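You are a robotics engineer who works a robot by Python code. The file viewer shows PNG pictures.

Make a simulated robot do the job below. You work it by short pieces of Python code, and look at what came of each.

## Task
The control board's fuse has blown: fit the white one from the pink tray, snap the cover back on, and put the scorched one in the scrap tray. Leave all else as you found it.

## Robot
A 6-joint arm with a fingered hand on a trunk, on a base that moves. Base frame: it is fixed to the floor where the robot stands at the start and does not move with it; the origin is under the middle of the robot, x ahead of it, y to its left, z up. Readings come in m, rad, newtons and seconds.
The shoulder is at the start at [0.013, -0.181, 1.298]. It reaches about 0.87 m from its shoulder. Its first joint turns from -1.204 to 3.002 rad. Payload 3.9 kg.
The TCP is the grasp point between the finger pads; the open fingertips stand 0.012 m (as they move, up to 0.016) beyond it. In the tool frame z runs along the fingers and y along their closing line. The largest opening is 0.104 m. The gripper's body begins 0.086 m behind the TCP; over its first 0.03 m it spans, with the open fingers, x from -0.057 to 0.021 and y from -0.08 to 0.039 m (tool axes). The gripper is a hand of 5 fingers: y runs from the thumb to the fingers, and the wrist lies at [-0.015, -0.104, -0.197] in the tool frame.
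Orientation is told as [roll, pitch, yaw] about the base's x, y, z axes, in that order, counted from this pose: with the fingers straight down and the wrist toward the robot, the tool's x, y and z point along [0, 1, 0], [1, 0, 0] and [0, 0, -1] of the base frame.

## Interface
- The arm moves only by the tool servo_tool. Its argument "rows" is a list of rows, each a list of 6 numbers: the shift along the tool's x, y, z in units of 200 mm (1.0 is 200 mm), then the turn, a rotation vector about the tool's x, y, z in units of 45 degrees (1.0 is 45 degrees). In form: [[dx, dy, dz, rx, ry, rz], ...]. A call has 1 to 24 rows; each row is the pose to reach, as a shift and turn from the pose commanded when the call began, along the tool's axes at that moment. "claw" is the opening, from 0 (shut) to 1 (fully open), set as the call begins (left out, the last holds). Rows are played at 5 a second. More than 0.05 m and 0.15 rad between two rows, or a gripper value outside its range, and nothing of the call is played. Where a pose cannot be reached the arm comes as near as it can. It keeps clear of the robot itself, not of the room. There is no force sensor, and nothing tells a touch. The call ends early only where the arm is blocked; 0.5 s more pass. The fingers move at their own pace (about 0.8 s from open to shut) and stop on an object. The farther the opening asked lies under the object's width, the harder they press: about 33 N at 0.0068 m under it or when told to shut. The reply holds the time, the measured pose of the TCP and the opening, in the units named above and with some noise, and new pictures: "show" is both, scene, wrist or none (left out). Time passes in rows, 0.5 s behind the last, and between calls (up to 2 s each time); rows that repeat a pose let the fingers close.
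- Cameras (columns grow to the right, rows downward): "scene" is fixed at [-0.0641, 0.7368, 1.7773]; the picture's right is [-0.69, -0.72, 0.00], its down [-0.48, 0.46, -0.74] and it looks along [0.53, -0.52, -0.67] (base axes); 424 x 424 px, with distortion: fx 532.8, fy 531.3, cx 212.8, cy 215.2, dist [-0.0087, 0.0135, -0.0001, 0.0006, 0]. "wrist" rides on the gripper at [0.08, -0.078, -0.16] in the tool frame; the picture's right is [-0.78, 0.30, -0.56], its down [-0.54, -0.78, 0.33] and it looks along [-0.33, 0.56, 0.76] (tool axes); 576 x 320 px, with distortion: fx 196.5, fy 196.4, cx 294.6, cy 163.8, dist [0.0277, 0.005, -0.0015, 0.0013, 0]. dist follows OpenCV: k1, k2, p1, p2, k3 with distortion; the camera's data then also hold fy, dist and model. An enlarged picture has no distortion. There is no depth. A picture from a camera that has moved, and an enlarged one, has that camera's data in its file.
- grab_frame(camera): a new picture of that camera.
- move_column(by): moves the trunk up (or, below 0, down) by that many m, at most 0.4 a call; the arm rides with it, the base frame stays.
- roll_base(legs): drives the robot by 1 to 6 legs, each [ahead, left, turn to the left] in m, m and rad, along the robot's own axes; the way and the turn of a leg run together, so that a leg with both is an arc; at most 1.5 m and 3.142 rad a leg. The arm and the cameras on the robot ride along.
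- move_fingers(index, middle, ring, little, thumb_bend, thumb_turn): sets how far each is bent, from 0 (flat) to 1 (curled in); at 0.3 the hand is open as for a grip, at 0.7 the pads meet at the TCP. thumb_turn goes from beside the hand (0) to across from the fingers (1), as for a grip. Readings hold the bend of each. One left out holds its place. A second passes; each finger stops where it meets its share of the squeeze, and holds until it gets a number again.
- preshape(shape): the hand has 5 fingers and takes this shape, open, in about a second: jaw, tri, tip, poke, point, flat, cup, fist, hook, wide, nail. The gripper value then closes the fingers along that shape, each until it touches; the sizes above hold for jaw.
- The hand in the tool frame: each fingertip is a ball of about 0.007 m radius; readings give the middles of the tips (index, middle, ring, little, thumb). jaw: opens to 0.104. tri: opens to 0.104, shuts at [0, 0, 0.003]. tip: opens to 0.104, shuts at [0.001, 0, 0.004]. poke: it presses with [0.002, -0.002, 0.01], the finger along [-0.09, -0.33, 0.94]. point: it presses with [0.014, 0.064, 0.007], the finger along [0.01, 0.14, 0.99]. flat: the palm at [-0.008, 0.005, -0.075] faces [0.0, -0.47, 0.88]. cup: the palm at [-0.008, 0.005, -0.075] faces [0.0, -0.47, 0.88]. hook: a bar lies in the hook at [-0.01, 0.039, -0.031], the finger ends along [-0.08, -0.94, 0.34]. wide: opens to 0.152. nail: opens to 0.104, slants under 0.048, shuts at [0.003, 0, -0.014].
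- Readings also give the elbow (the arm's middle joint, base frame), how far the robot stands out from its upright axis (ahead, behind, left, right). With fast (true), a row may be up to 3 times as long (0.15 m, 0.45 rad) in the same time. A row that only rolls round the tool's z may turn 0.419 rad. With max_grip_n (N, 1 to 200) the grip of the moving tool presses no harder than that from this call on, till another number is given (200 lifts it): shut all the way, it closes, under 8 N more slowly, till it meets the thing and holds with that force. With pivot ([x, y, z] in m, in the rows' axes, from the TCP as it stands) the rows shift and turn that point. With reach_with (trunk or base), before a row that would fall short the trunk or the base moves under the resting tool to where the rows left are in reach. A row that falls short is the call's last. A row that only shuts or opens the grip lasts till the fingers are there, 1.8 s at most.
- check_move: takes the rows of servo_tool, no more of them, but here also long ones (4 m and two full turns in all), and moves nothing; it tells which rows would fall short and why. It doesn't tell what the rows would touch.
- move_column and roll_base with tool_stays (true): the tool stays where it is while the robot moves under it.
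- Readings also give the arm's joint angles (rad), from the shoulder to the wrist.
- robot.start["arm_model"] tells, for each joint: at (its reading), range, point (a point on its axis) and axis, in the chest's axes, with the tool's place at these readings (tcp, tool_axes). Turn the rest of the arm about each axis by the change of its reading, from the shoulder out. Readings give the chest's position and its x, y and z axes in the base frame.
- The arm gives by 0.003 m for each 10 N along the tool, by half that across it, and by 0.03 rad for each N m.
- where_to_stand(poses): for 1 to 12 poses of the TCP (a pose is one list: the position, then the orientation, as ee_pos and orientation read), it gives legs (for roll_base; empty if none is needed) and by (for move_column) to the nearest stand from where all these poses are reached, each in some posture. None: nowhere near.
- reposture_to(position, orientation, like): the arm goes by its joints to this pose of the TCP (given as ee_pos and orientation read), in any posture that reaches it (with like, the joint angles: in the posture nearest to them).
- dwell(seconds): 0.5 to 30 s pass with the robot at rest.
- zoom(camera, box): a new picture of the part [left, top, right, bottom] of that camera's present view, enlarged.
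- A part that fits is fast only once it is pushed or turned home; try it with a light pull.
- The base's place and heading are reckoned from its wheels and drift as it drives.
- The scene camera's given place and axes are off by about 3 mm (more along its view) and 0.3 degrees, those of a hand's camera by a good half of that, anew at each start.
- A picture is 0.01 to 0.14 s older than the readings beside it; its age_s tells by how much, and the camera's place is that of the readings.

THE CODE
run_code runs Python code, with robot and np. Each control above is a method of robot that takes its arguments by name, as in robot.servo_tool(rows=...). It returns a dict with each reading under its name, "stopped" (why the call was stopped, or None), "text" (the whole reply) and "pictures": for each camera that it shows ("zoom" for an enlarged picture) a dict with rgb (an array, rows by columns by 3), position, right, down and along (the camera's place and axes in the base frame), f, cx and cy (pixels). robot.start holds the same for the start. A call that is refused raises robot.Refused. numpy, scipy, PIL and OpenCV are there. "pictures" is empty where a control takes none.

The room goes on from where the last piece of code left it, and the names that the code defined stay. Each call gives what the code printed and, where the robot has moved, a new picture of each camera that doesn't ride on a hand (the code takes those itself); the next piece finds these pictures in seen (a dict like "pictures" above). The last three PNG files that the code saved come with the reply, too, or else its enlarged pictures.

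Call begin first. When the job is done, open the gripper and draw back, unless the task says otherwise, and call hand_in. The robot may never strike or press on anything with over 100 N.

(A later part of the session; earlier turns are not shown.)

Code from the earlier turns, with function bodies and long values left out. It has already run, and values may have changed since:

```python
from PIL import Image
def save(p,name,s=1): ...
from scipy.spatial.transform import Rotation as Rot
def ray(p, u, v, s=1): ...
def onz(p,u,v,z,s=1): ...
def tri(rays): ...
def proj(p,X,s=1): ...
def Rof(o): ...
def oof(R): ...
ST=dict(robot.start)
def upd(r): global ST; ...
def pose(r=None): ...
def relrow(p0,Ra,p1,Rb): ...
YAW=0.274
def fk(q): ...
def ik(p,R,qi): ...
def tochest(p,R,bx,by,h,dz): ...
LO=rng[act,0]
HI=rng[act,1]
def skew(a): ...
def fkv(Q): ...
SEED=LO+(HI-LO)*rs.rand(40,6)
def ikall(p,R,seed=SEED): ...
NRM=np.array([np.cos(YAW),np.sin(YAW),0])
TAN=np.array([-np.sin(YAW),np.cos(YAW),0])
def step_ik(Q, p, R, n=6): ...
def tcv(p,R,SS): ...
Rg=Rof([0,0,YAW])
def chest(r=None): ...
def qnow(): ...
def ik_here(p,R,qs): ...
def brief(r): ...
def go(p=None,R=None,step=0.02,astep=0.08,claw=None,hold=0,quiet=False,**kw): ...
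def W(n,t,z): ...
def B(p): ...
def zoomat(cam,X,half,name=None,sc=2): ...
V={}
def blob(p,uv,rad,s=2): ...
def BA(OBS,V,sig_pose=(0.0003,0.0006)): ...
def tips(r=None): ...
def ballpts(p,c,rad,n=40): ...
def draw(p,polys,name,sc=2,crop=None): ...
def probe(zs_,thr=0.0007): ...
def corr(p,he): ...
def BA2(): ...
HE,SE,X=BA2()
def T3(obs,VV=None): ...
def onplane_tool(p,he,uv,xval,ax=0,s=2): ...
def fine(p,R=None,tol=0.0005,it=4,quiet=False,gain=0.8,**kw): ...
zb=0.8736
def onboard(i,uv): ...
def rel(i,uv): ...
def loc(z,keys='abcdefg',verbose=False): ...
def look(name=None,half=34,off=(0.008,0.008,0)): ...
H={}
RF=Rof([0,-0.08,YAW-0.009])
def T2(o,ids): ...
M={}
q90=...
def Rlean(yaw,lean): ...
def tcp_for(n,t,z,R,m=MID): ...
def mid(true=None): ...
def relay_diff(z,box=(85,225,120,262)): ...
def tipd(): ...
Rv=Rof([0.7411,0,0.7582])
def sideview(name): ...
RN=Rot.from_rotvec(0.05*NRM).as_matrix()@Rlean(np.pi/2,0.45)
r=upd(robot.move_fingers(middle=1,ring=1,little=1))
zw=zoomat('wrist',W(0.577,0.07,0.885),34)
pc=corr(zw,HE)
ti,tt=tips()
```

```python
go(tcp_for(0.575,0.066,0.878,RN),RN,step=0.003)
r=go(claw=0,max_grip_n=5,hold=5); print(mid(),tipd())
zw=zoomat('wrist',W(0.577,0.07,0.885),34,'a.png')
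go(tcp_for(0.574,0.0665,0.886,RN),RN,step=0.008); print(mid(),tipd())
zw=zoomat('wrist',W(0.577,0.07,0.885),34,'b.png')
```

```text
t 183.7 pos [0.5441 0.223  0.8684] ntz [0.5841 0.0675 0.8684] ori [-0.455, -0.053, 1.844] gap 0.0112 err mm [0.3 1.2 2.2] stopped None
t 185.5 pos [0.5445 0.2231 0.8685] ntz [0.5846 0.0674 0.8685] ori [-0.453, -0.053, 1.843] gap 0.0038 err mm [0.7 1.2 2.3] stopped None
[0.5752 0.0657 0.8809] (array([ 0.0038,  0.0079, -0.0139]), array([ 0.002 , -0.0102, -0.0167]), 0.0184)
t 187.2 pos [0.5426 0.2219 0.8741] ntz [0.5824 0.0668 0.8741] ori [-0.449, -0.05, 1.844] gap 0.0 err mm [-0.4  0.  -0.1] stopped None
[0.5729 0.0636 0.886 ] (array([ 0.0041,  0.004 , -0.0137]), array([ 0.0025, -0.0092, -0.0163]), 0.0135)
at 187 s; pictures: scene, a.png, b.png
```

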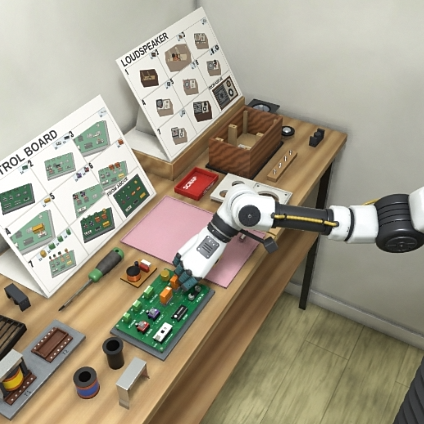

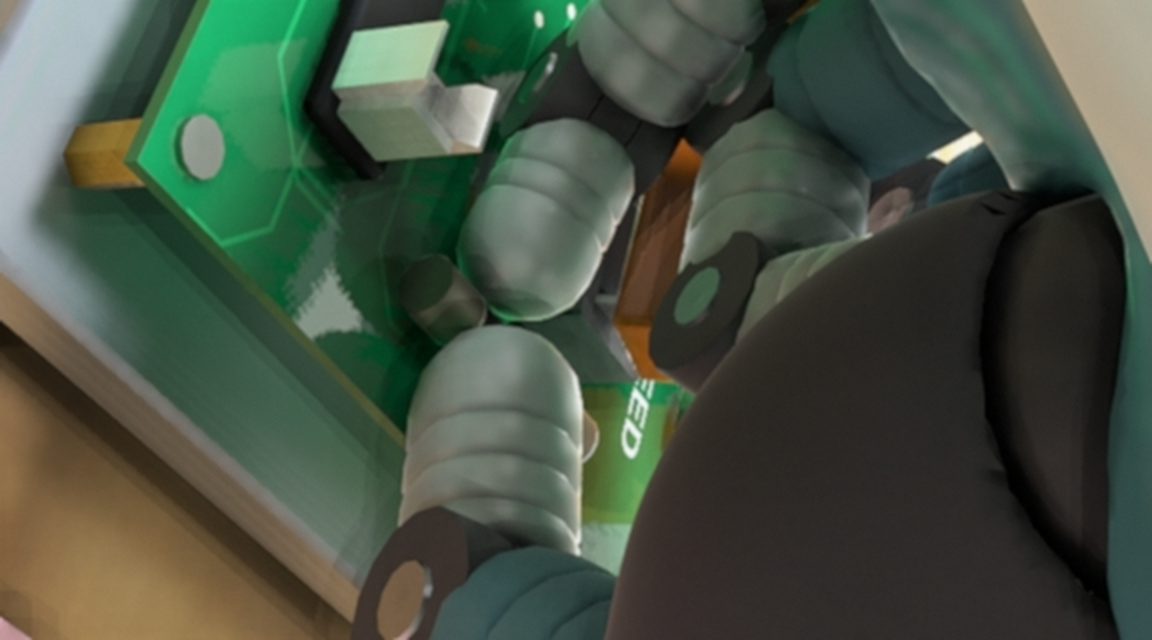

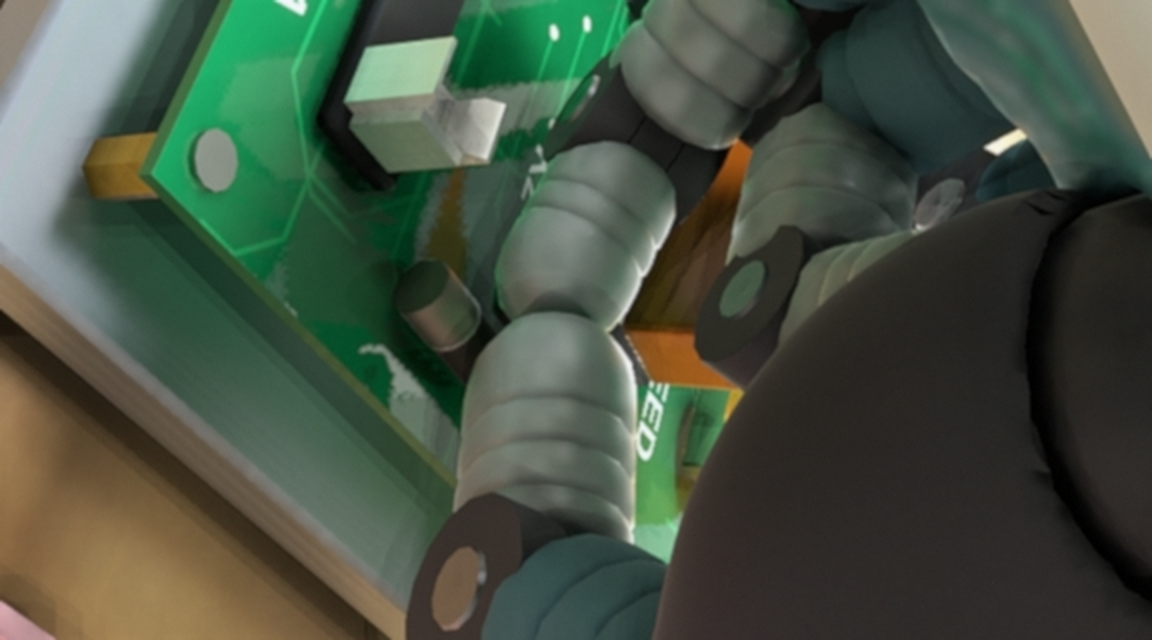

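```python
pc=corr(zw,HE)
d=X['s']-onz(pc,214,160,0.8747,2); print('corr',B(d),'A',B(onz(pc,421,287,zb+0.0032,2)+d))
go(tcp_for(0.573,0.0665,0.90,RN),RN,step=0.005)
r=go(claw=0.11,hold=8); print(tipd())
r=upd(robot.move_fingers(middle=1,ring=1,little=1))
zw=zoomat('wrist',W(0.577,0.07,0.885),34)
pc=corr(zw,HE); ti,tt=tips()
draw(zw,[(pc,[M['endA'],M['endB']],(255,0,0)),(pc,[X['s']],(255,0,0)),(pc,[H['fr_l'],H['fr_r']],(255,0,0)),(pc,[H['nr_l'],H['nr_r']],(255,0,0))],'a.png')
```

```text
corr [ 0.0016  0.0007 -0.    ] A [0.5646 0.0657 0.8768]
t 188.3 pos [0.5429 0.2213 0.8874] ntz [0.5825 0.0661 0.8874] ori [-0.449, -0.05, 1.844] gap 0.0 err mm [ 0.7 -0.6 -0.8] stopped None
t 190.9 pos [0.5429 0.2214 0.8874] ntz [0.5826 0.0662 0.8874] ori [-0.451, -0.052, 1.846] gap 0.0113 err mm [ 0.7 -0.6 -0.8] stopped None
(array([ 0.0035,  0.0127, -0.0132]), array([ 0.0016, -0.0139, -0.0153]), 0.0268)
at 192 s; pictures: scene, a.png
```

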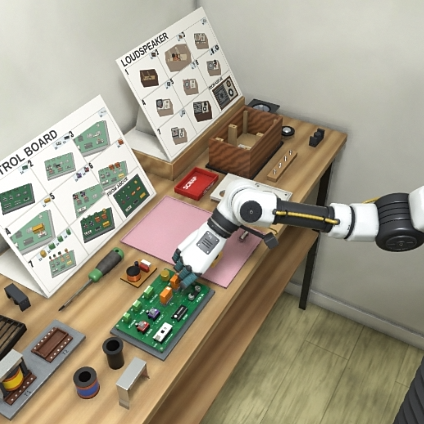

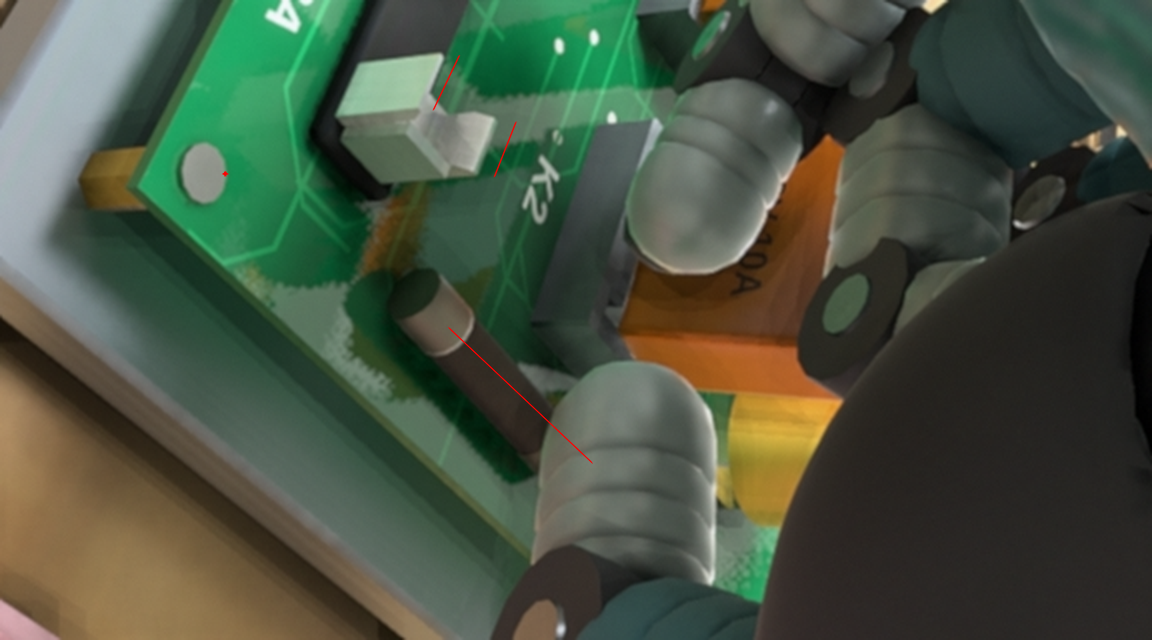

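```python
d=X['s']-onz(pc,203,173,0.8747,2); print('corr',B(d))
for uv in [(414,293),(447,335),(540,432)]: print(B(onz(pc,*uv,zb+0.0032,2)+d))
ref=zoomat('scene',W(0.58,0.08,0.895),30)
for z in (0.889,0.885,0.882,0.8805,0.879,0.878):
    go(tcp_for(0.572,0.0665,z,RN),RN,step=0.004); m=mid(); print(m,tipd())
    if z<0.882 and m[2]-z>0.0011: break
zs=zoomat('scene',W(0.58,0.08,0.895),30); print('relay diff',relay_diff(zs))
zw=zoomat('wrist',W(0.577,0.07,0.885),34,'a.png')
```

```text
corr [ 0.0022  0.0015 -0.    ]
[0.5641 0.0656 0.8768]
[0.5708 0.0649 0.8768]
[0.5899 0.0645 0.8768]
t 193.1 pos [0.5409 0.2205 0.8774] ntz [0.5804 0.0659 0.8774] ori [-0.448, -0.049, 1.844] gap 0.0121 err mm [-0.4 -0.9  0.2] stopped None
[0.5719 0.0647 0.8891] (array([ 0.0035,  0.0127, -0.0132]), array([ 0.0016, -0.0139, -0.0153]), 0.0268)
t 193.6 pos [0.5425 0.2214 0.8731] ntz [0.5822 0.0663 0.8731] ori [-0.449, -0.051, 1.844] gap 0.0121 err mm [ 1.3 -0.4 -0.1] stopped None
[0.5737 0.0652 0.8848] (array([ 0.0035,  0.0127, -0.0132]), array([ 0.0016, -0.0139, -0.0153]), 0.0268)
t 194.2 pos [0.5418 0.2216 0.8688] ntz [0.5816 0.0667 0.8688] ori [-0.449, -0.052, 1.842] gap 0.0121 err mm [ 0.7 -0.1 -1.4] stopped None
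[0.5731 0.0655 0.8805] (array([ 0.0035,  0.0127, -0.0132]), array([ 0.0016, -0.0139, -0.0153]), 0.0268)
t 194.7 pos [0.5418 0.2217 0.8686] ntz [0.5816 0.0668 0.8686] ori [-0.45, -0.05, 1.844] gap 0.012 err mm [ 0.7  0.  -0.1] stopped None
[0.5731 0.0656 0.8803] (array([ 0.0035,  0.0127, -0.0132]), array([ 0.0016, -0.0139, -0.0153]), 0.0268)
t 195.3 pos [0.5418 0.2219 0.8683] ntz [0.5816 0.067  0.8683] ori [-0.45, -0.05, 1.844] gap 0.0115 err mm [0.8 0.2 1.1] stopped None
[0.5732 0.0663 0.8799] (array([ 0.0035,  0.0127, -0.0132]), array([ 0.0015, -0.0129, -0.015 ]), 0.0257)
t 195.7 pos [0.541  0.2211 0.8687] ntz [0.5806 0.0665 0.8687] ori [-0.452, -0.05, 1.844] gap 0.0114 err mm [-0.2 -0.3  2.5] stopped None
[0.5722 0.0658 0.8803] (array([ 0.0035,  0.0127, -0.0132]), array([ 0.0015, -0.0129, -0.015 ]), 0.0257)
relay diff 2
at 196 s; pictures: scene, a.png
```

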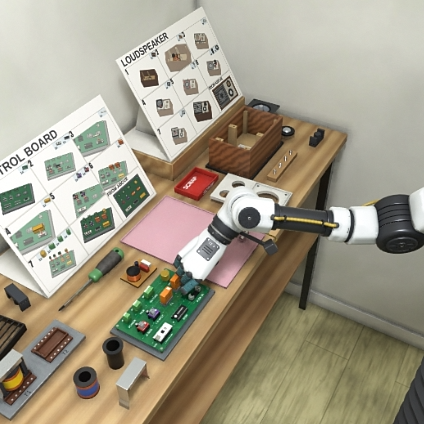

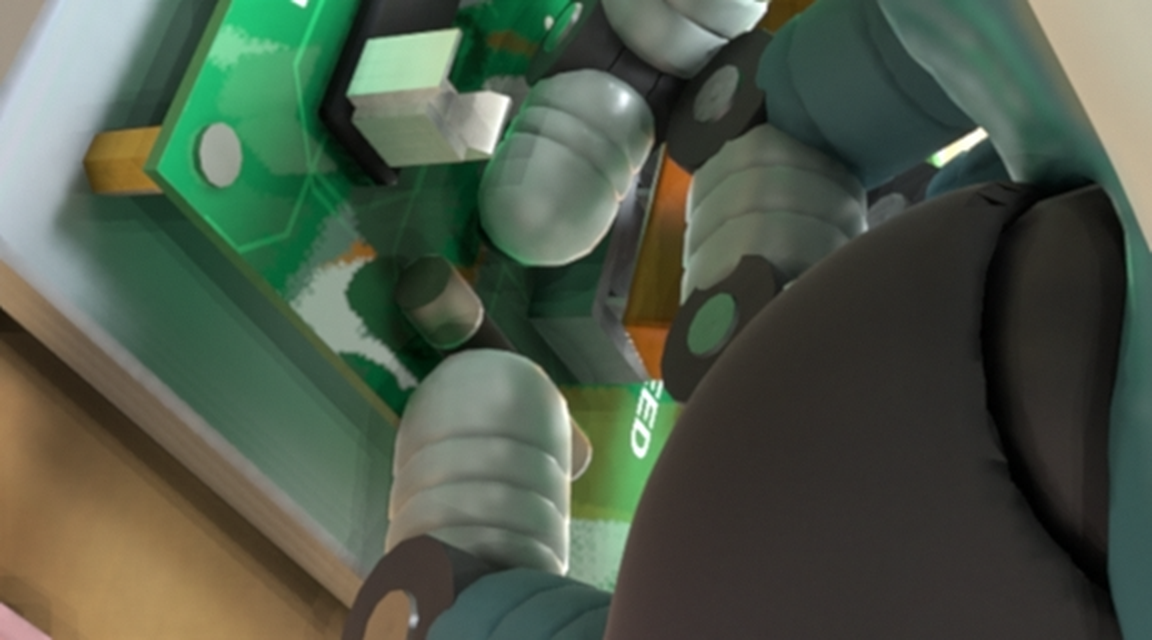

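```python
go(tcp_for(0.572,0.0665,0.8793,RN),RN,step=0.004); print(mid())
r=go(claw=0,max_grip_n=7,hold=5); print(mid(),tipd())
for k in range(2):
    r=upd(robot.dwell(seconds=0.7)); print(mid(),tipd())
zw=zoomat('wrist',W(0.577,0.07,0.885),34,'a.png')
```

```text
t 196.0 pos [0.5409 0.2211 0.8686] ntz [0.5805 0.0665 0.8686] ori [-0.452, -0.05, 1.844] gap 0.0114 err mm [-0.3 -0.3  1.1] stopped None
[0.5721 0.0658 0.8802]
t 197.8 pos [0.5407 0.2211 0.8691] ntz [0.5804 0.0665 0.8691] ori [-0.452, -0.052, 1.846] gap 0.0022 err mm [-0.5 -0.2  1.6] stopped None
[0.5701 0.0638 0.8806] (array([ 0.0051,  0.0057, -0.0142]), array([ 0.0032, -0.01  , -0.0157]), 0.0159)
[0.5701 0.0638 0.8806] (array([ 0.0051,  0.0057, -0.0142]), array([ 0.0032, -0.01  , -0.0157]), 0.0159)
[0.5701 0.0638 0.8806] (array([ 0.0051,  0.0057, -0.0142]), array([ 0.0032, -0.01  , -0.0157]), 0.0159)
at 199 s; pictures: scene, a.png
```

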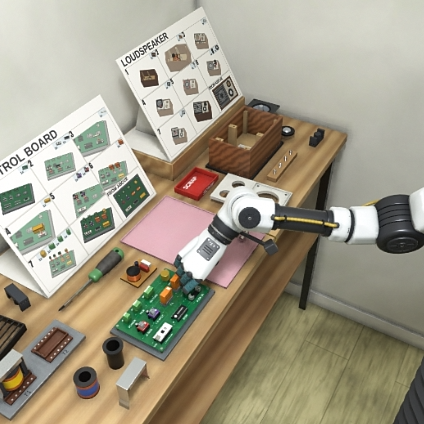

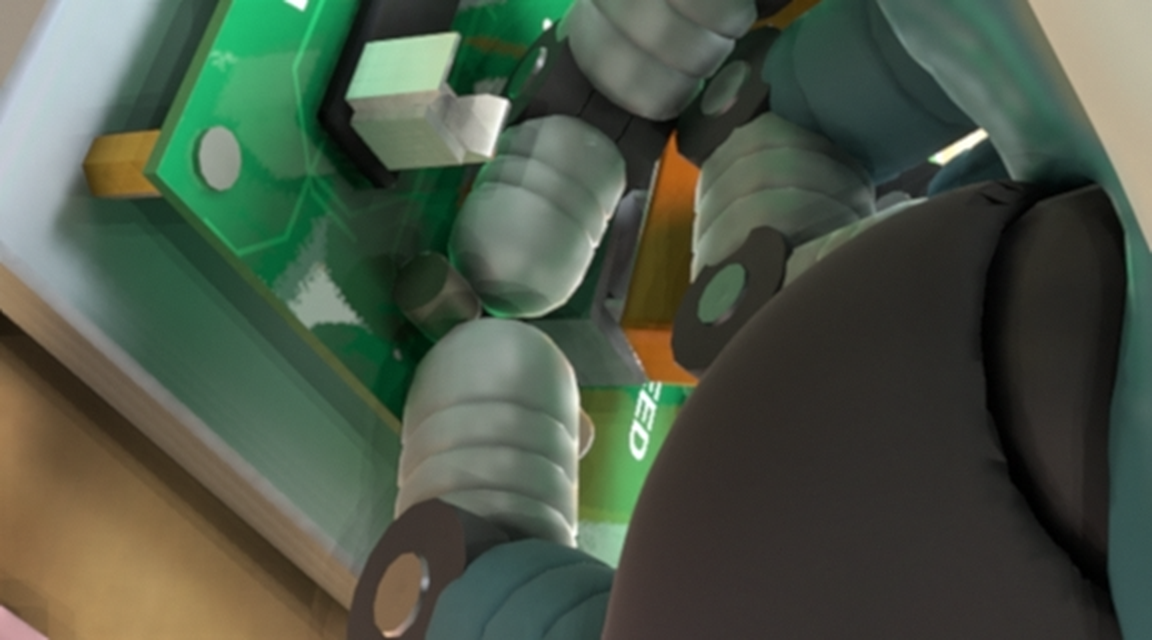

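```python
go(tcp_for(0.572,0.0665,0.8855,RN),RN,step=0.008); print(mid(),tipd())
zw=zoomat('wrist',W(0.577,0.07,0.885),34,'a.png')
r=upd(robot.dwell(seconds=1.0)); print(mid(),tipd())
zw=zoomat('wrist',W(0.577,0.07,0.885),34,'b.png')
```

```text
t 199.8 pos [0.5426 0.2222 0.8726] ntz [0.5825 0.0671 0.8726] ori [-0.452, -0.049, 1.846] gap 0.0017 err mm [ 1.7  0.3 -1.1] stopped None
[0.5725 0.0647 0.8843] (array([ 0.0044,  0.0063, -0.0142]), array([ 0.0032, -0.01  , -0.0157]), 0.0164)
[0.5719 0.0649 0.886 ] (array([ 0.0041,  0.0036, -0.0144]), array([ 0.0031, -0.0087, -0.0158]), 0.0124)
at 201 s; pictures: scene, a.png, b.png
```

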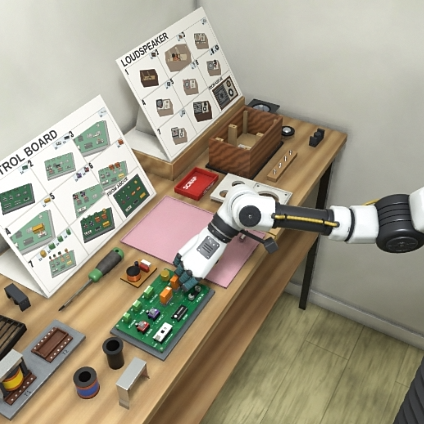

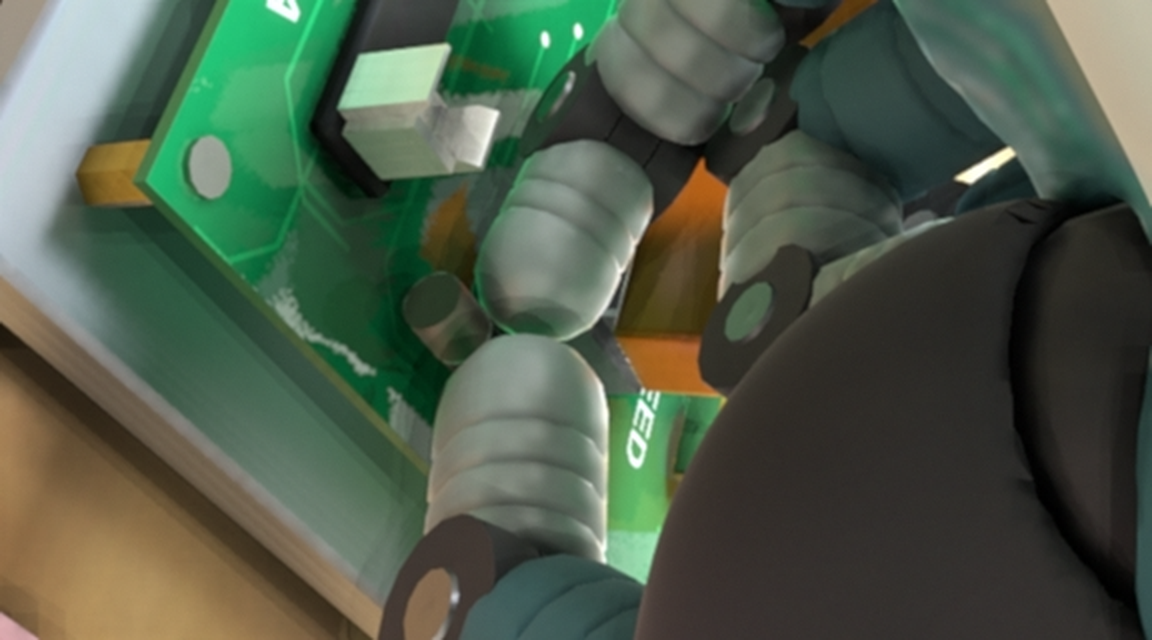

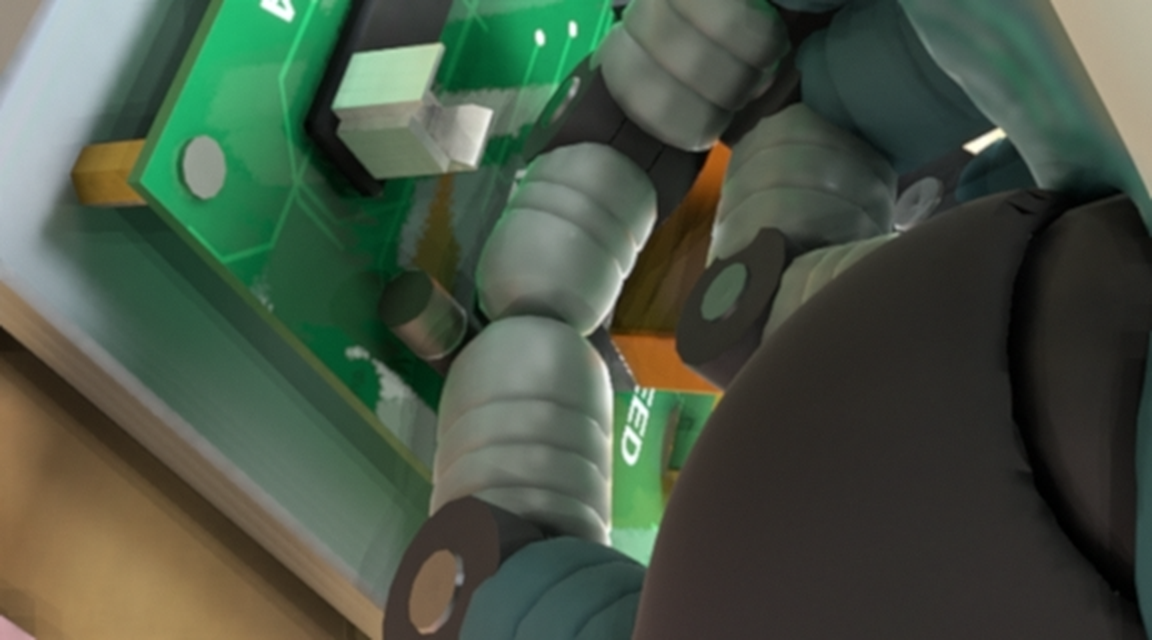

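```python
go(tcp_for(0.572,0.0665,0.90,RN),RN,step=0.005)
r=go(claw=0.11,hold=8); print(tipd())
r=upd(robot.move_fingers(middle=1,ring=1,little=1))
zw=zoomat('wrist',W(0.577,0.07,0.885),34,'a.png')
```

```text
t 202.0 pos [0.5401 0.2215 0.8883] ntz [0.5799 0.0671 0.8883] ori [-0.448, -0.049, 1.845] gap 0.0002 err mm [-0.9  0.3  0.1] stopped None
t 204.5 pos [0.5402 0.2215 0.8883] ntz [0.58   0.0671 0.8883] ori [-0.451, -0.05, 1.842] gap 0.0119 err mm [-0.8  0.3  0.1] stopped None
(array([ 0.0026,  0.0136, -0.0128]), array([ 0.0021, -0.0135, -0.0152]), 0.0272)
at 206 s; pictures: scene, a.png
```

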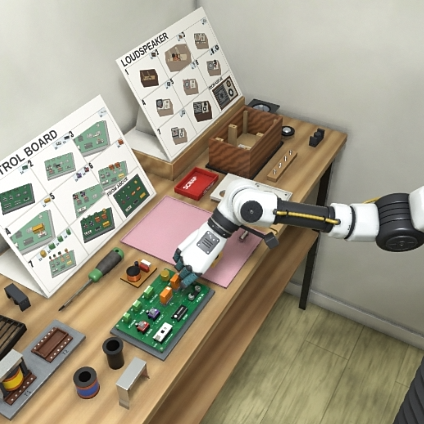

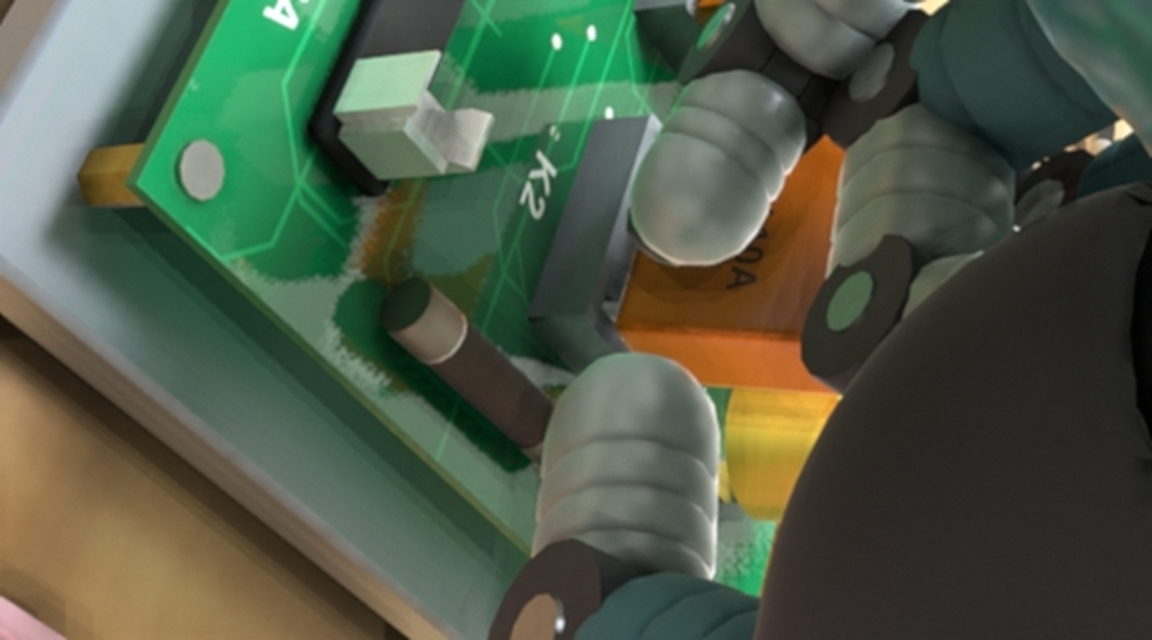

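```python
def down_to_board(n,t):
    for z in (0.889,0.884,0.881,0.8795,0.878):
        go(tcp_for(n,t,z,RN),RN,step=0.004,quiet=True); m=mid()
        if z<0.882 and m[2]-z>0.0011: break
    print('down',z,m,tipd())
    go(tcp_for(n,t,0.8793,RN),RN,step=0.004,quiet=True)
down_to_board(0.573,0.066)
r=go(claw=0,max_grip_n=7,hold=5); print(mid(),tipd())
r=go(max_grip_n=1.5,hold=2); print(mid(),tipd())
def strip(zs_,name,box=None,sc=1.5):
    ims=[z['rgb'] if box is None else z['rgb'][box[1]:box[3],box[0]:box[2]] for z in zs_]
    n=len(ims); c=int(np.ceil(np.sqrt(n))); ims+= [np.zeros_like(ims[0])]*(c*int(np.ceil(n/c))-n)
    im=np.vstack([np.hstack(ims[i:i+c]) for i in range(0,len(ims),c)]).astype(np.uint8)
    Image.fromarray(im).resize((int(im.shape[1]*sc),int(im.shape[0]*sc)),Image.LANCZOS).save(name)
def handshot(m=(0.003,0,-0.012),half=27):
    p,R=pose(); return zoomat('wrist',p+R@np.array(m),half)
L=[handshot()]
go(tcp_for(0.573,0.0665,0.8865,RN),RN,step=0.008); print(mid(),tipd()); L.append(handshot())
for k in range(2):
    r=upd(robot.dwell(seconds=1.0)); print(mid(),tipd()); L.append(handshot())
strip(L,'a.png',box=(120,40,456,280))
```

```text
down 0.878 [0.5738 0.0671 0.8801] (array([ 0.0027,  0.0135, -0.0126]), array([ 0.0021, -0.0135, -0.0152]), 0.0271)
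t 211.2 pos [0.5427 0.2217 0.8681] ntz [0.5824 0.0666 0.8681] ori [-0.449, -0.051, 1.843] gap 0.0017 err mm [0.6 0.3 0.6] stopped None
[0.5723 0.064  0.8795] (array([ 0.0054,  0.0064, -0.0143]), array([ 0.0029, -0.0105, -0.0152]), 0.0171)
t 212.3 pos [0.5424 0.2214 0.8679] ntz [0.5821 0.0664 0.8679] ori [-0.45, -0.05, 1.845] gap 0.002 err mm [0.2 0.1 0.4] stopped None
[0.5731 0.0635 0.8793] (array([ 0.0034,  0.0059, -0.0139]), array([ 0.0028, -0.0106, -0.0146]), 0.0165)
t 213.1 pos [0.5417 0.2224 0.8732] ntz [0.5817 0.0675 0.8732] ori [-0.45, -0.049, 1.846] gap 0.0005 err mm [-0.2  0.7 -1.5] stopped None
[0.5729 0.0644 0.8838] (array([ 0.0036,  0.0047, -0.0127]), array([ 0.0029, -0.0098, -0.0142]), 0.0146)
[0.5726 0.065  0.8845] (array([ 0.0039,  0.0049, -0.0138]), array([ 0.0032, -0.009 , -0.0146]), 0.0139)
[0.5725 0.0651 0.8844] (array([ 0.0039,  0.0049, -0.0138]), array([ 0.0032, -0.009 , -0.0146]), 0.0139)
at 215 s; pictures: scene, a.png
```

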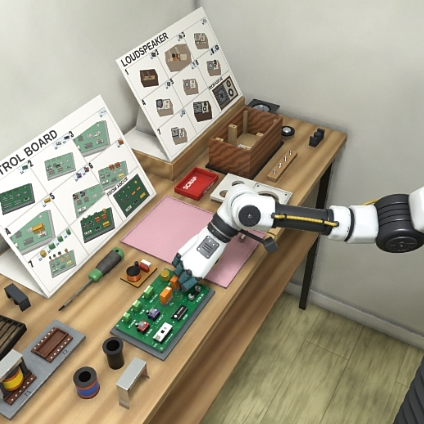

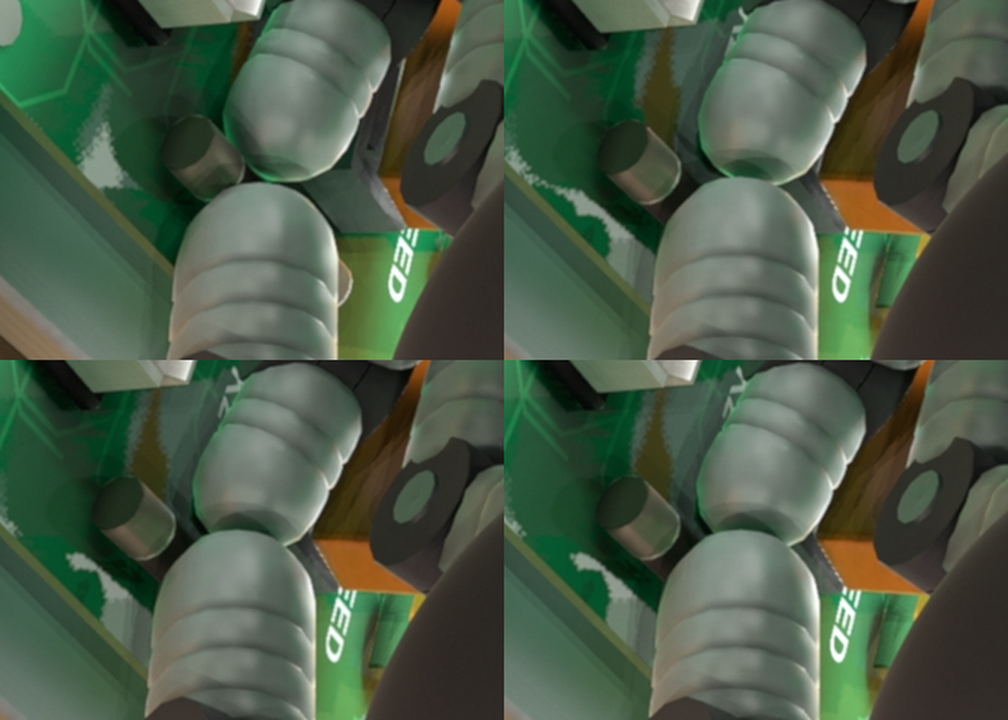

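```python
go(tcp_for(0.571,0.0665,0.90,RN),RN,step=0.005)
go(tcp_for(0.565,0.066,0.96,RN),RN,step=0.012)
go(W(0.56,0.04,0.96),Rlean(0.6,0.1),step=0.02,astep=0.1)
go(W(0.56,0.0,0.95),Rg,step=0.02,astep=0.1,hold=2)
V[27]=look('a.png',half=40,off=(0.02,-0.005,0))
Rm=Rof([0,0,YAW-np.pi/2]); pt=W(0.575,0.065,0.868)
c,C=chest()
for o in ikall(C.T@(pt-c),C.T@Rm): print('here',o[0].round(2),round(o[1],2),round(o[2],3),B(C@o[3]+c))
stands=[]
for dn in [-0.2,-0.1,0,0.1]:
  for dt in [0,0.1,0.2,0.3,0.4,0.5,0.6]:
    for h in [-0.6,-0.3,0,0.3,0.6,0.9]:
        b=dn*NRM+dt*TAN; stands.append((b[0],b[1],h,0.025,dn,dt))
ns=14; SS=np.repeat(np.array(stands),ns,0); Q=np.tile(SEED[:ns],(len(stands),1))
pp,RR,Rb,cc=tcv(pt,Rm,SS); Q,e,J,el=step_ik(Q,pp,RR,40)
ok=e<1e-3; m=np.minimum(Q-LO,HI-Q).min(1); sv=np.linalg.svd(J)[1][:,-1]; ez=el[:,2]+cc[:,2]
seenk=set()
for i in np.argsort(-np.minimum(m/0.35,sv/0.07)*ok)[:150]:
    k=tuple(np.r_[SS[i],Q[i].round(1)])
    if k in seenk or not ok[i]: continue
    seenk.add(k); print(SS[i,[4,5,2]].round(2),Q[i].round(2),m[i].round(2),sv[i].round(3),ez[i].round(2))
    if len(seenk)>24: break
```

```text
t 216.0 pos [0.5407 0.2218 0.8872] ntz [0.5805 0.0672 0.8872] ori [-0.45, -0.049, 1.844] gap 0.0 err mm [ 0.7  0.4 -1. ] stopped None
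t 217.7 pos [0.5341 0.2193 0.9489] ntz [0.5735 0.0666 0.9489] ori [-0.451, -0.05, 1.844] gap 0.0 err mm [-0.3  0.3  0.7] stopped None
t 220.4 pos [0.5273 0.1906 0.9609] ntz [0.5592 0.0408 0.9609] ori [-0.051, -0.084, 0.872] gap 0.0 err mm [-0.8  0.8  0.9] stopped None
t 222.4 pos [0.5396 0.1534 0.949 ] ntz [0.561  0.0017 0.949 ] ori [0.001, 0.003, 0.273] gap 0.0 err mm [ 1.   1.7 -1. ] stopped None
  dots abcde cost 2.4 true [0.5613 0.0014 0.949 ] true-read mm [ 0.37 -0.25 -0.05] rot [-0.2 -0.4  0.7]
[0.1 0.6 0.3] [ 0.43  0.44  1.08 -0.24 -1.45  1.44] 0.56 0.094 1.06
[0.  0.5 0.6] [ 0.39  0.54  1.05 -0.14 -1.56  1.66] 0.45 0.084 1.07
[0.1 0.5 0.3] [ 0.36  0.25  1.27 -0.41 -1.6   1.49] 0.4 0.119 1.03
[0.  0.4 0.3] [ 0.72  0.02  0.73 -0.63 -1.48  1.65] 0.43 0.072 1.09
[0.1 0.6 0.6] [-0.16  0.92  1.42  0.31 -1.49  1.88] 0.51 0.067 1.12
[0.1 0.5 0. ] [ 0.61 -0.07  0.92 -0.69 -1.4   1.41] 0.33 0.093 1.07
[-0.1  0.3  0.9] [ 0.55  0.49  0.83 -0.2  -1.66  1.88] 0.35 0.066 1.09
[0.1 0.4 0.3] [ 0.35  0.03  1.34 -0.62 -1.68  1.52] 0.33 0.132 1.02
[0.  0.4 0.6] [ 0.42  0.35  1.15 -0.31 -1.7   1.71] 0.31 0.102 1.05
[-0.1  0.2  0.9] [ 0.7   0.31  0.7  -0.35 -1.68  1.96] 0.32 0.06 1.1
[0.1 0.6 0. ] [ 0.78  0.1   0.62 -0.57 -1.22  1.38] 0.5 0.059 1.11
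[-0.1  0.4  0.9] [ 0.47  0.66  0.81 -0.04 -1.55  1.81] 0.46 0.056 1.1
[0.1 0.5 0.6] [-0.07  0.7   1.59  0.09 -1.73  1.87] 0.28 0.085 1.07
[0.  0.6 0.6] [ 0.48  0.68  0.76 -0.05 -1.33  1.56] 0.68 0.053 1.11
[0.  0.5 0.3] [ 0.79  0.19  0.57 -0.52 -1.33  1.58] 0.54 0.052 1.12
[0.  0.3 0.3] [ 0.72 -0.15  0.71 -0.75 -1.55  1.76] 0.25 0.072 1.1
[0.  0.4 0.9] [-0.07  1.09  1.32 -2.61  1.65 -1.14] 0.25 0.078 1.17
[0.  0.3 0.6] [ 0.48  0.15  1.13 -0.5  -1.76  1.76] 0.25 0.109 1.05
[0.  0.5 0.9] [-0.33  1.08  1.41  0.57 -1.51  2.18] 0.5 0.047 1.17
[0.  0.2 0.6] [ 0.57 -0.05  1.   -0.65 -1.78  1.86] 0.23 0.1 1.06
[0.  0.6 0.9] [-0.32  1.28  0.8  -2.26  1.12 -1.45] 0.61 0.045 1.23
[0.  0.4 0.9] [-0.09  0.82  1.5   0.29 -1.78  2.12] 0.22 0.07 1.1
[0.1 0.4 0.9] [-0.58  1.39  1.66 -2.27  1.48 -0.69] 0.53 0.041 1.26
[0.1 0.3 0.3] [ 0.36 -0.2   1.3  -0.84 -1.69  1.58] 0.2 0.13 1.03
[0.  0.1 0.6] [ 0.72 -0.21  0.72 -0.73 -1.75  2.03] 0.19 0.072 1.1
at 222 s; pictures: scene, a.png
```

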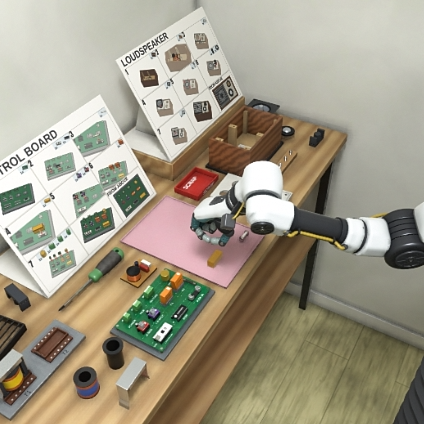

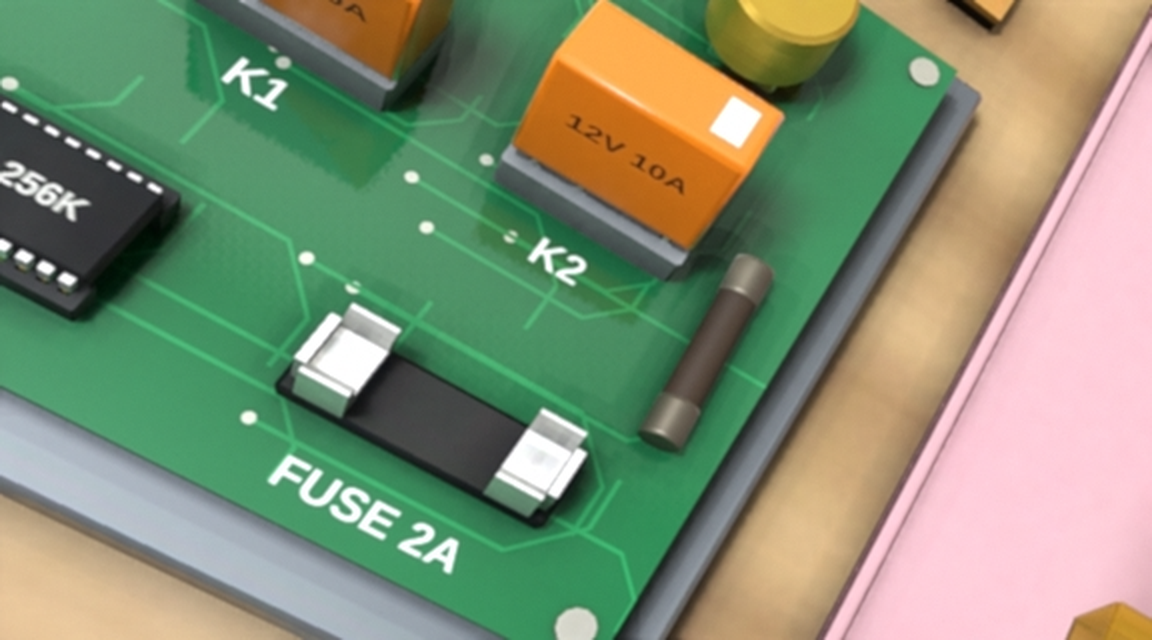

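```python
for nm,uv in dict(endA=(661,434),endB=(753,270)).items(): M[nm]=onz(V[27]['cam'],*uv,zb+0.0032,2); print(nm,B(M[nm]))
go(W(0.548,-0.1413,0.95),RF,step=0.02)
r=upd(robot.preshape(shape='tip')); r=go(claw=0.14,hold=8,max_grip_n=5); print(tipd())
CR={}
for nm,o in dict(fl_l=[(464,198),(421,182),(450,212)],fl_r=[(516,231),(498,216),(504,243)],fr_l=[(679,333),(718,308),(677,323)],fr_r=[(727,362),(788,339),(726,352)],nr_r=[(688,436),(716,465),(686,459)],
   axL=[(491.5,280),(460,289),(483,306.5)],axR=[(647,373),(672,375.5),(643.5,381)]).items():
    CR[nm]=tri([ray(corr(V[i],HE),*uv,2) for i,uv in zip([10,11,12],o)])[0]
go(W(0.548,-0.1417,0.89),RF,step=0.012)
go(W(0.548,-0.1417,0.872),RF,step=0.005)
def crview(name):
    zw=zoomat('wrist',W(0.548,-0.1413,0.866),27); pc=corr(zw,HE); ti,tt=tips()
    draw(zw,[(pc,[CR['fl_l'],CR['fl_r']],(255,0,0)),(pc,[CR['fr_l'],CR['fr_r']],(255,0,0)),(pc,[CR['axL'],CR['axR']],(255,0,0)),(pc,ballpts(pc,ti,0.0066),(0,0,255))],name); return zw
zw=crview('a.png'); zs=zoomat('scene',W(0.548,-0.1413,0.87),20,'b.png'); print([B(x) for x in tips()])
```

```text
endA [0.5644 0.0645 0.8768]
endB [0.5943 0.0658 0.8768]
t 224.6 pos [0.5655 0.0135 0.9508] ntz [ 0.5481 -0.14    0.9508] ori [0.002, -0.078, 0.263] gap 0.0 err mm [0.1 1.3 0.8] stopped None
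t 229.5 pos [0.5656 0.0134 0.9507] ntz [ 0.5481 -0.1401  0.9507] ori [0.0, -0.078, 0.261] gap 0.0153 err mm [0.1 1.2 0.7] stopped None
(array([0.0013, 0.0142, 0.0041]), array([ 0.0002, -0.0152,  0.0033]), 0.0294)
t 231.1 pos [0.565  0.0136 0.8896] ntz [ 0.5476 -0.1398  0.8896] ori [0.0, -0.077, 0.263] gap 0.0153 err mm [-0.4  1.9 -0.4] stopped None
t 232.2 pos [0.5644 0.0129 0.8713] ntz [ 0.5468 -0.1403  0.8713] ori [0.002, -0.077, 0.263] gap 0.0153 err mm [-1.2  1.4 -0.7] stopped None
[array([ 0.5613, -0.1392,  0.8683]), array([ 0.5319, -0.1399,  0.8668])]
at 232 s; pictures: scene, a.png, b.png
```

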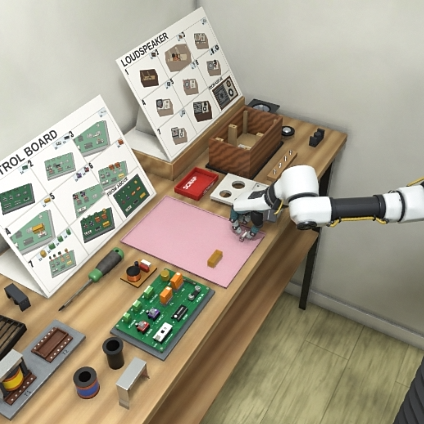

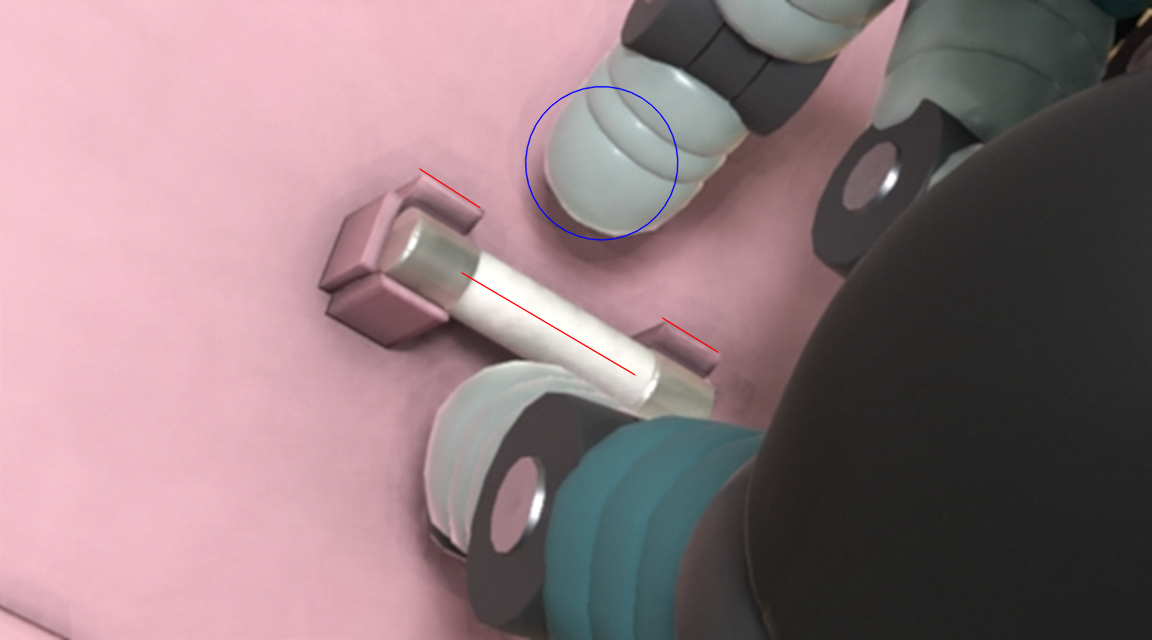

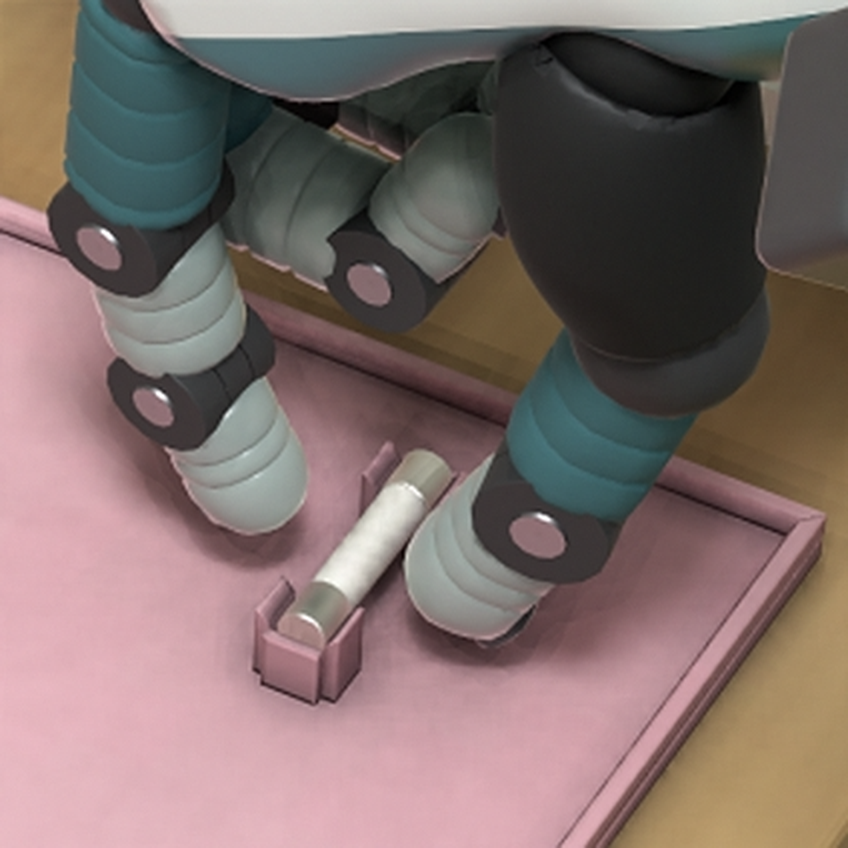

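```python
RF=Rof([0,-0.04,YAW-0.005])
go(W(0.5485,-0.142,0.872),RF,step=0.005)
for z in (0.870,0.869,0.868,0.867,0.866,0.865):
    go(W(0.5485,-0.142,z),RF,step=0.005); print([B(x) for x in tips()])
    if z<0.8675 and ST['ee_pos'][2]-z>0.0012: break
zw=crview('a.png'); zs=zoomat('scene',W(0.548,-0.1413,0.87),20,'b.png')
```

```text
t 232.9 pos [0.5649 0.0122 0.8721] ntz [ 0.5471 -0.1411  0.8721] ori [0.002, -0.039, 0.27] gap 0.0153 err mm [-1.4  0.9  0.1] stopped None
t 233.4 pos [0.567  0.0119 0.8695] ntz [ 0.5491 -0.142   0.8695] ori [0.001, -0.037, 0.27] gap 0.0153 err mm [ 0.6  0.  -0.5] stopped None
[array([ 0.5634, -0.1407,  0.8659]), array([ 0.534 , -0.1417,  0.8656])]
t 234.1 pos [0.566  0.0123 0.8685] ntz [ 0.5482 -0.1413  0.8685] ori [0.001, -0.037, 0.27] gap 0.0153 err mm [-0.3  0.7 -0.5] stopped None
[array([ 0.5626, -0.1401,  0.8649]), array([ 0.5331, -0.141 ,  0.8646])]
t 234.6 pos [0.5663 0.0128 0.868 ] ntz [ 0.5486 -0.1409  0.868 ] ori [0.001, -0.037, 0.27] gap 0.0153 err mm [0.1 1.1 0. ] stopped None
[array([ 0.563 , -0.1397,  0.8644]), array([ 0.5336, -0.1406,  0.8641])]
t 235.1 pos [0.5656 0.0115 0.8671] ntz [ 0.5476 -0.142   0.8671] ori [0.001, -0.037, 0.27] gap 0.0153 err mm [-0.9  0.   0.1] stopped None
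[array([ 0.562 , -0.1407,  0.8635]), array([ 0.5325, -0.1417,  0.8632])]
t 235.8 pos [0.5674 0.013  0.8671] ntz [ 0.5498 -0.141   0.8671] ori [0.001, -0.037, 0.27] gap 0.0153 err mm [1.3 1.  1.1] stopped None
[array([ 0.5641, -0.1398,  0.8635]), array([ 0.5347, -0.1408,  0.8632])]
t 236.3 pos [0.5674 0.0135 0.8671] ntz [ 0.5499 -0.1405  0.8671] ori [0.001, -0.037, 0.27] gap 0.0153 err mm [1.4 1.5 2.1] stopped None
[array([ 0.5642, -0.1393,  0.8635]), array([ 0.5346, -0.1407,  0.8645])]
at 236 s; pictures: scene, a.png, b.png
```

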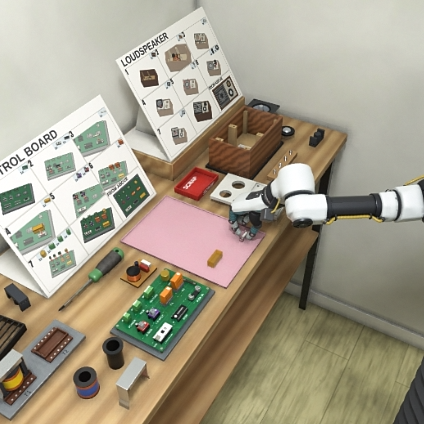

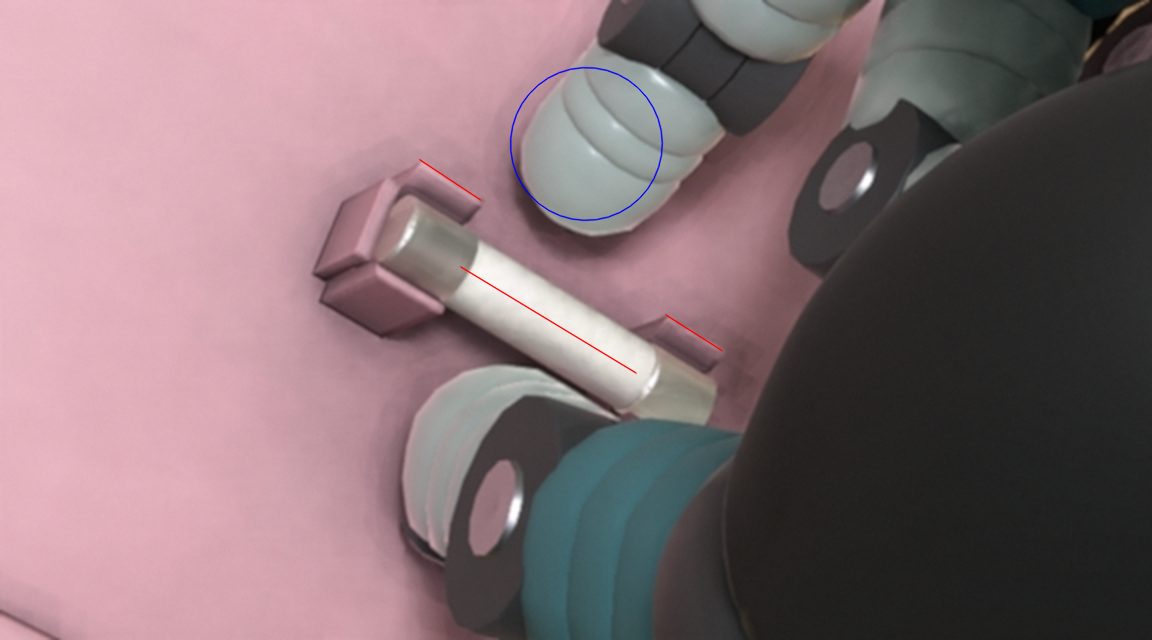

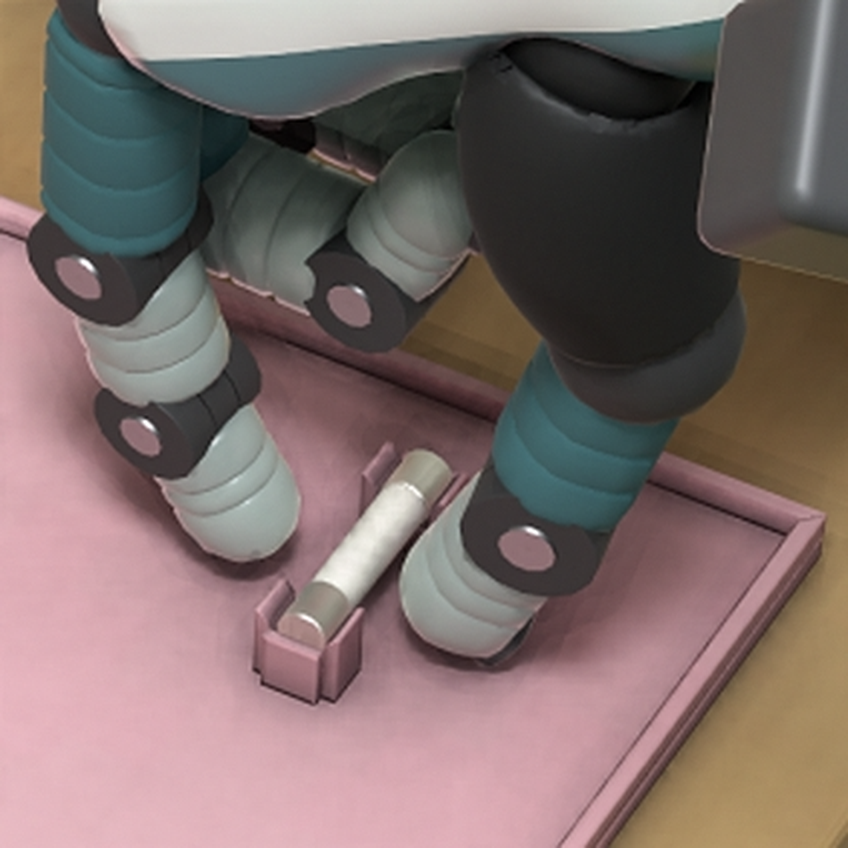

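```python
go(W(0.548,-0.142,0.8672),RF,step=0.005,hold=1); print([B(x) for x in tips()])
r=go(claw=0,max_grip_n=3,hold=7); print(tipd(),[B(x) for x in tips()])
L=[handshot((0.003,0,0.003))]; save(L[0],'a.png',2)
zs=zoomat('scene',W(0.548,-0.1413,0.87),20,'b.png')
```

```text
t 236.7 pos [0.567  0.0129 0.8672] ntz [ 0.5493 -0.141   0.8672] ori [0.001, -0.037, 0.268] gap 0.0152 err mm [1.3 1.  0. ] stopped None
[array([ 0.5637, -0.1398,  0.8636]), array([ 0.5342, -0.1405,  0.8645])]
t 239.1 pos [0.5665 0.0125 0.8667] ntz [ 0.5487 -0.1413  0.8667] ori [0.001, -0.037, 0.27] gap 0.0023 err mm [ 0.7  0.7 -0.5] stopped None
(array([0.0008, 0.0084, 0.0039]), array([ 0.0005, -0.0087,  0.0031]), 0.0171) [array([ 0.5573, -0.1405,  0.8631]), array([ 0.5402, -0.1407,  0.8633])]
at 239 s; pictures: scene, a.png, b.png
```

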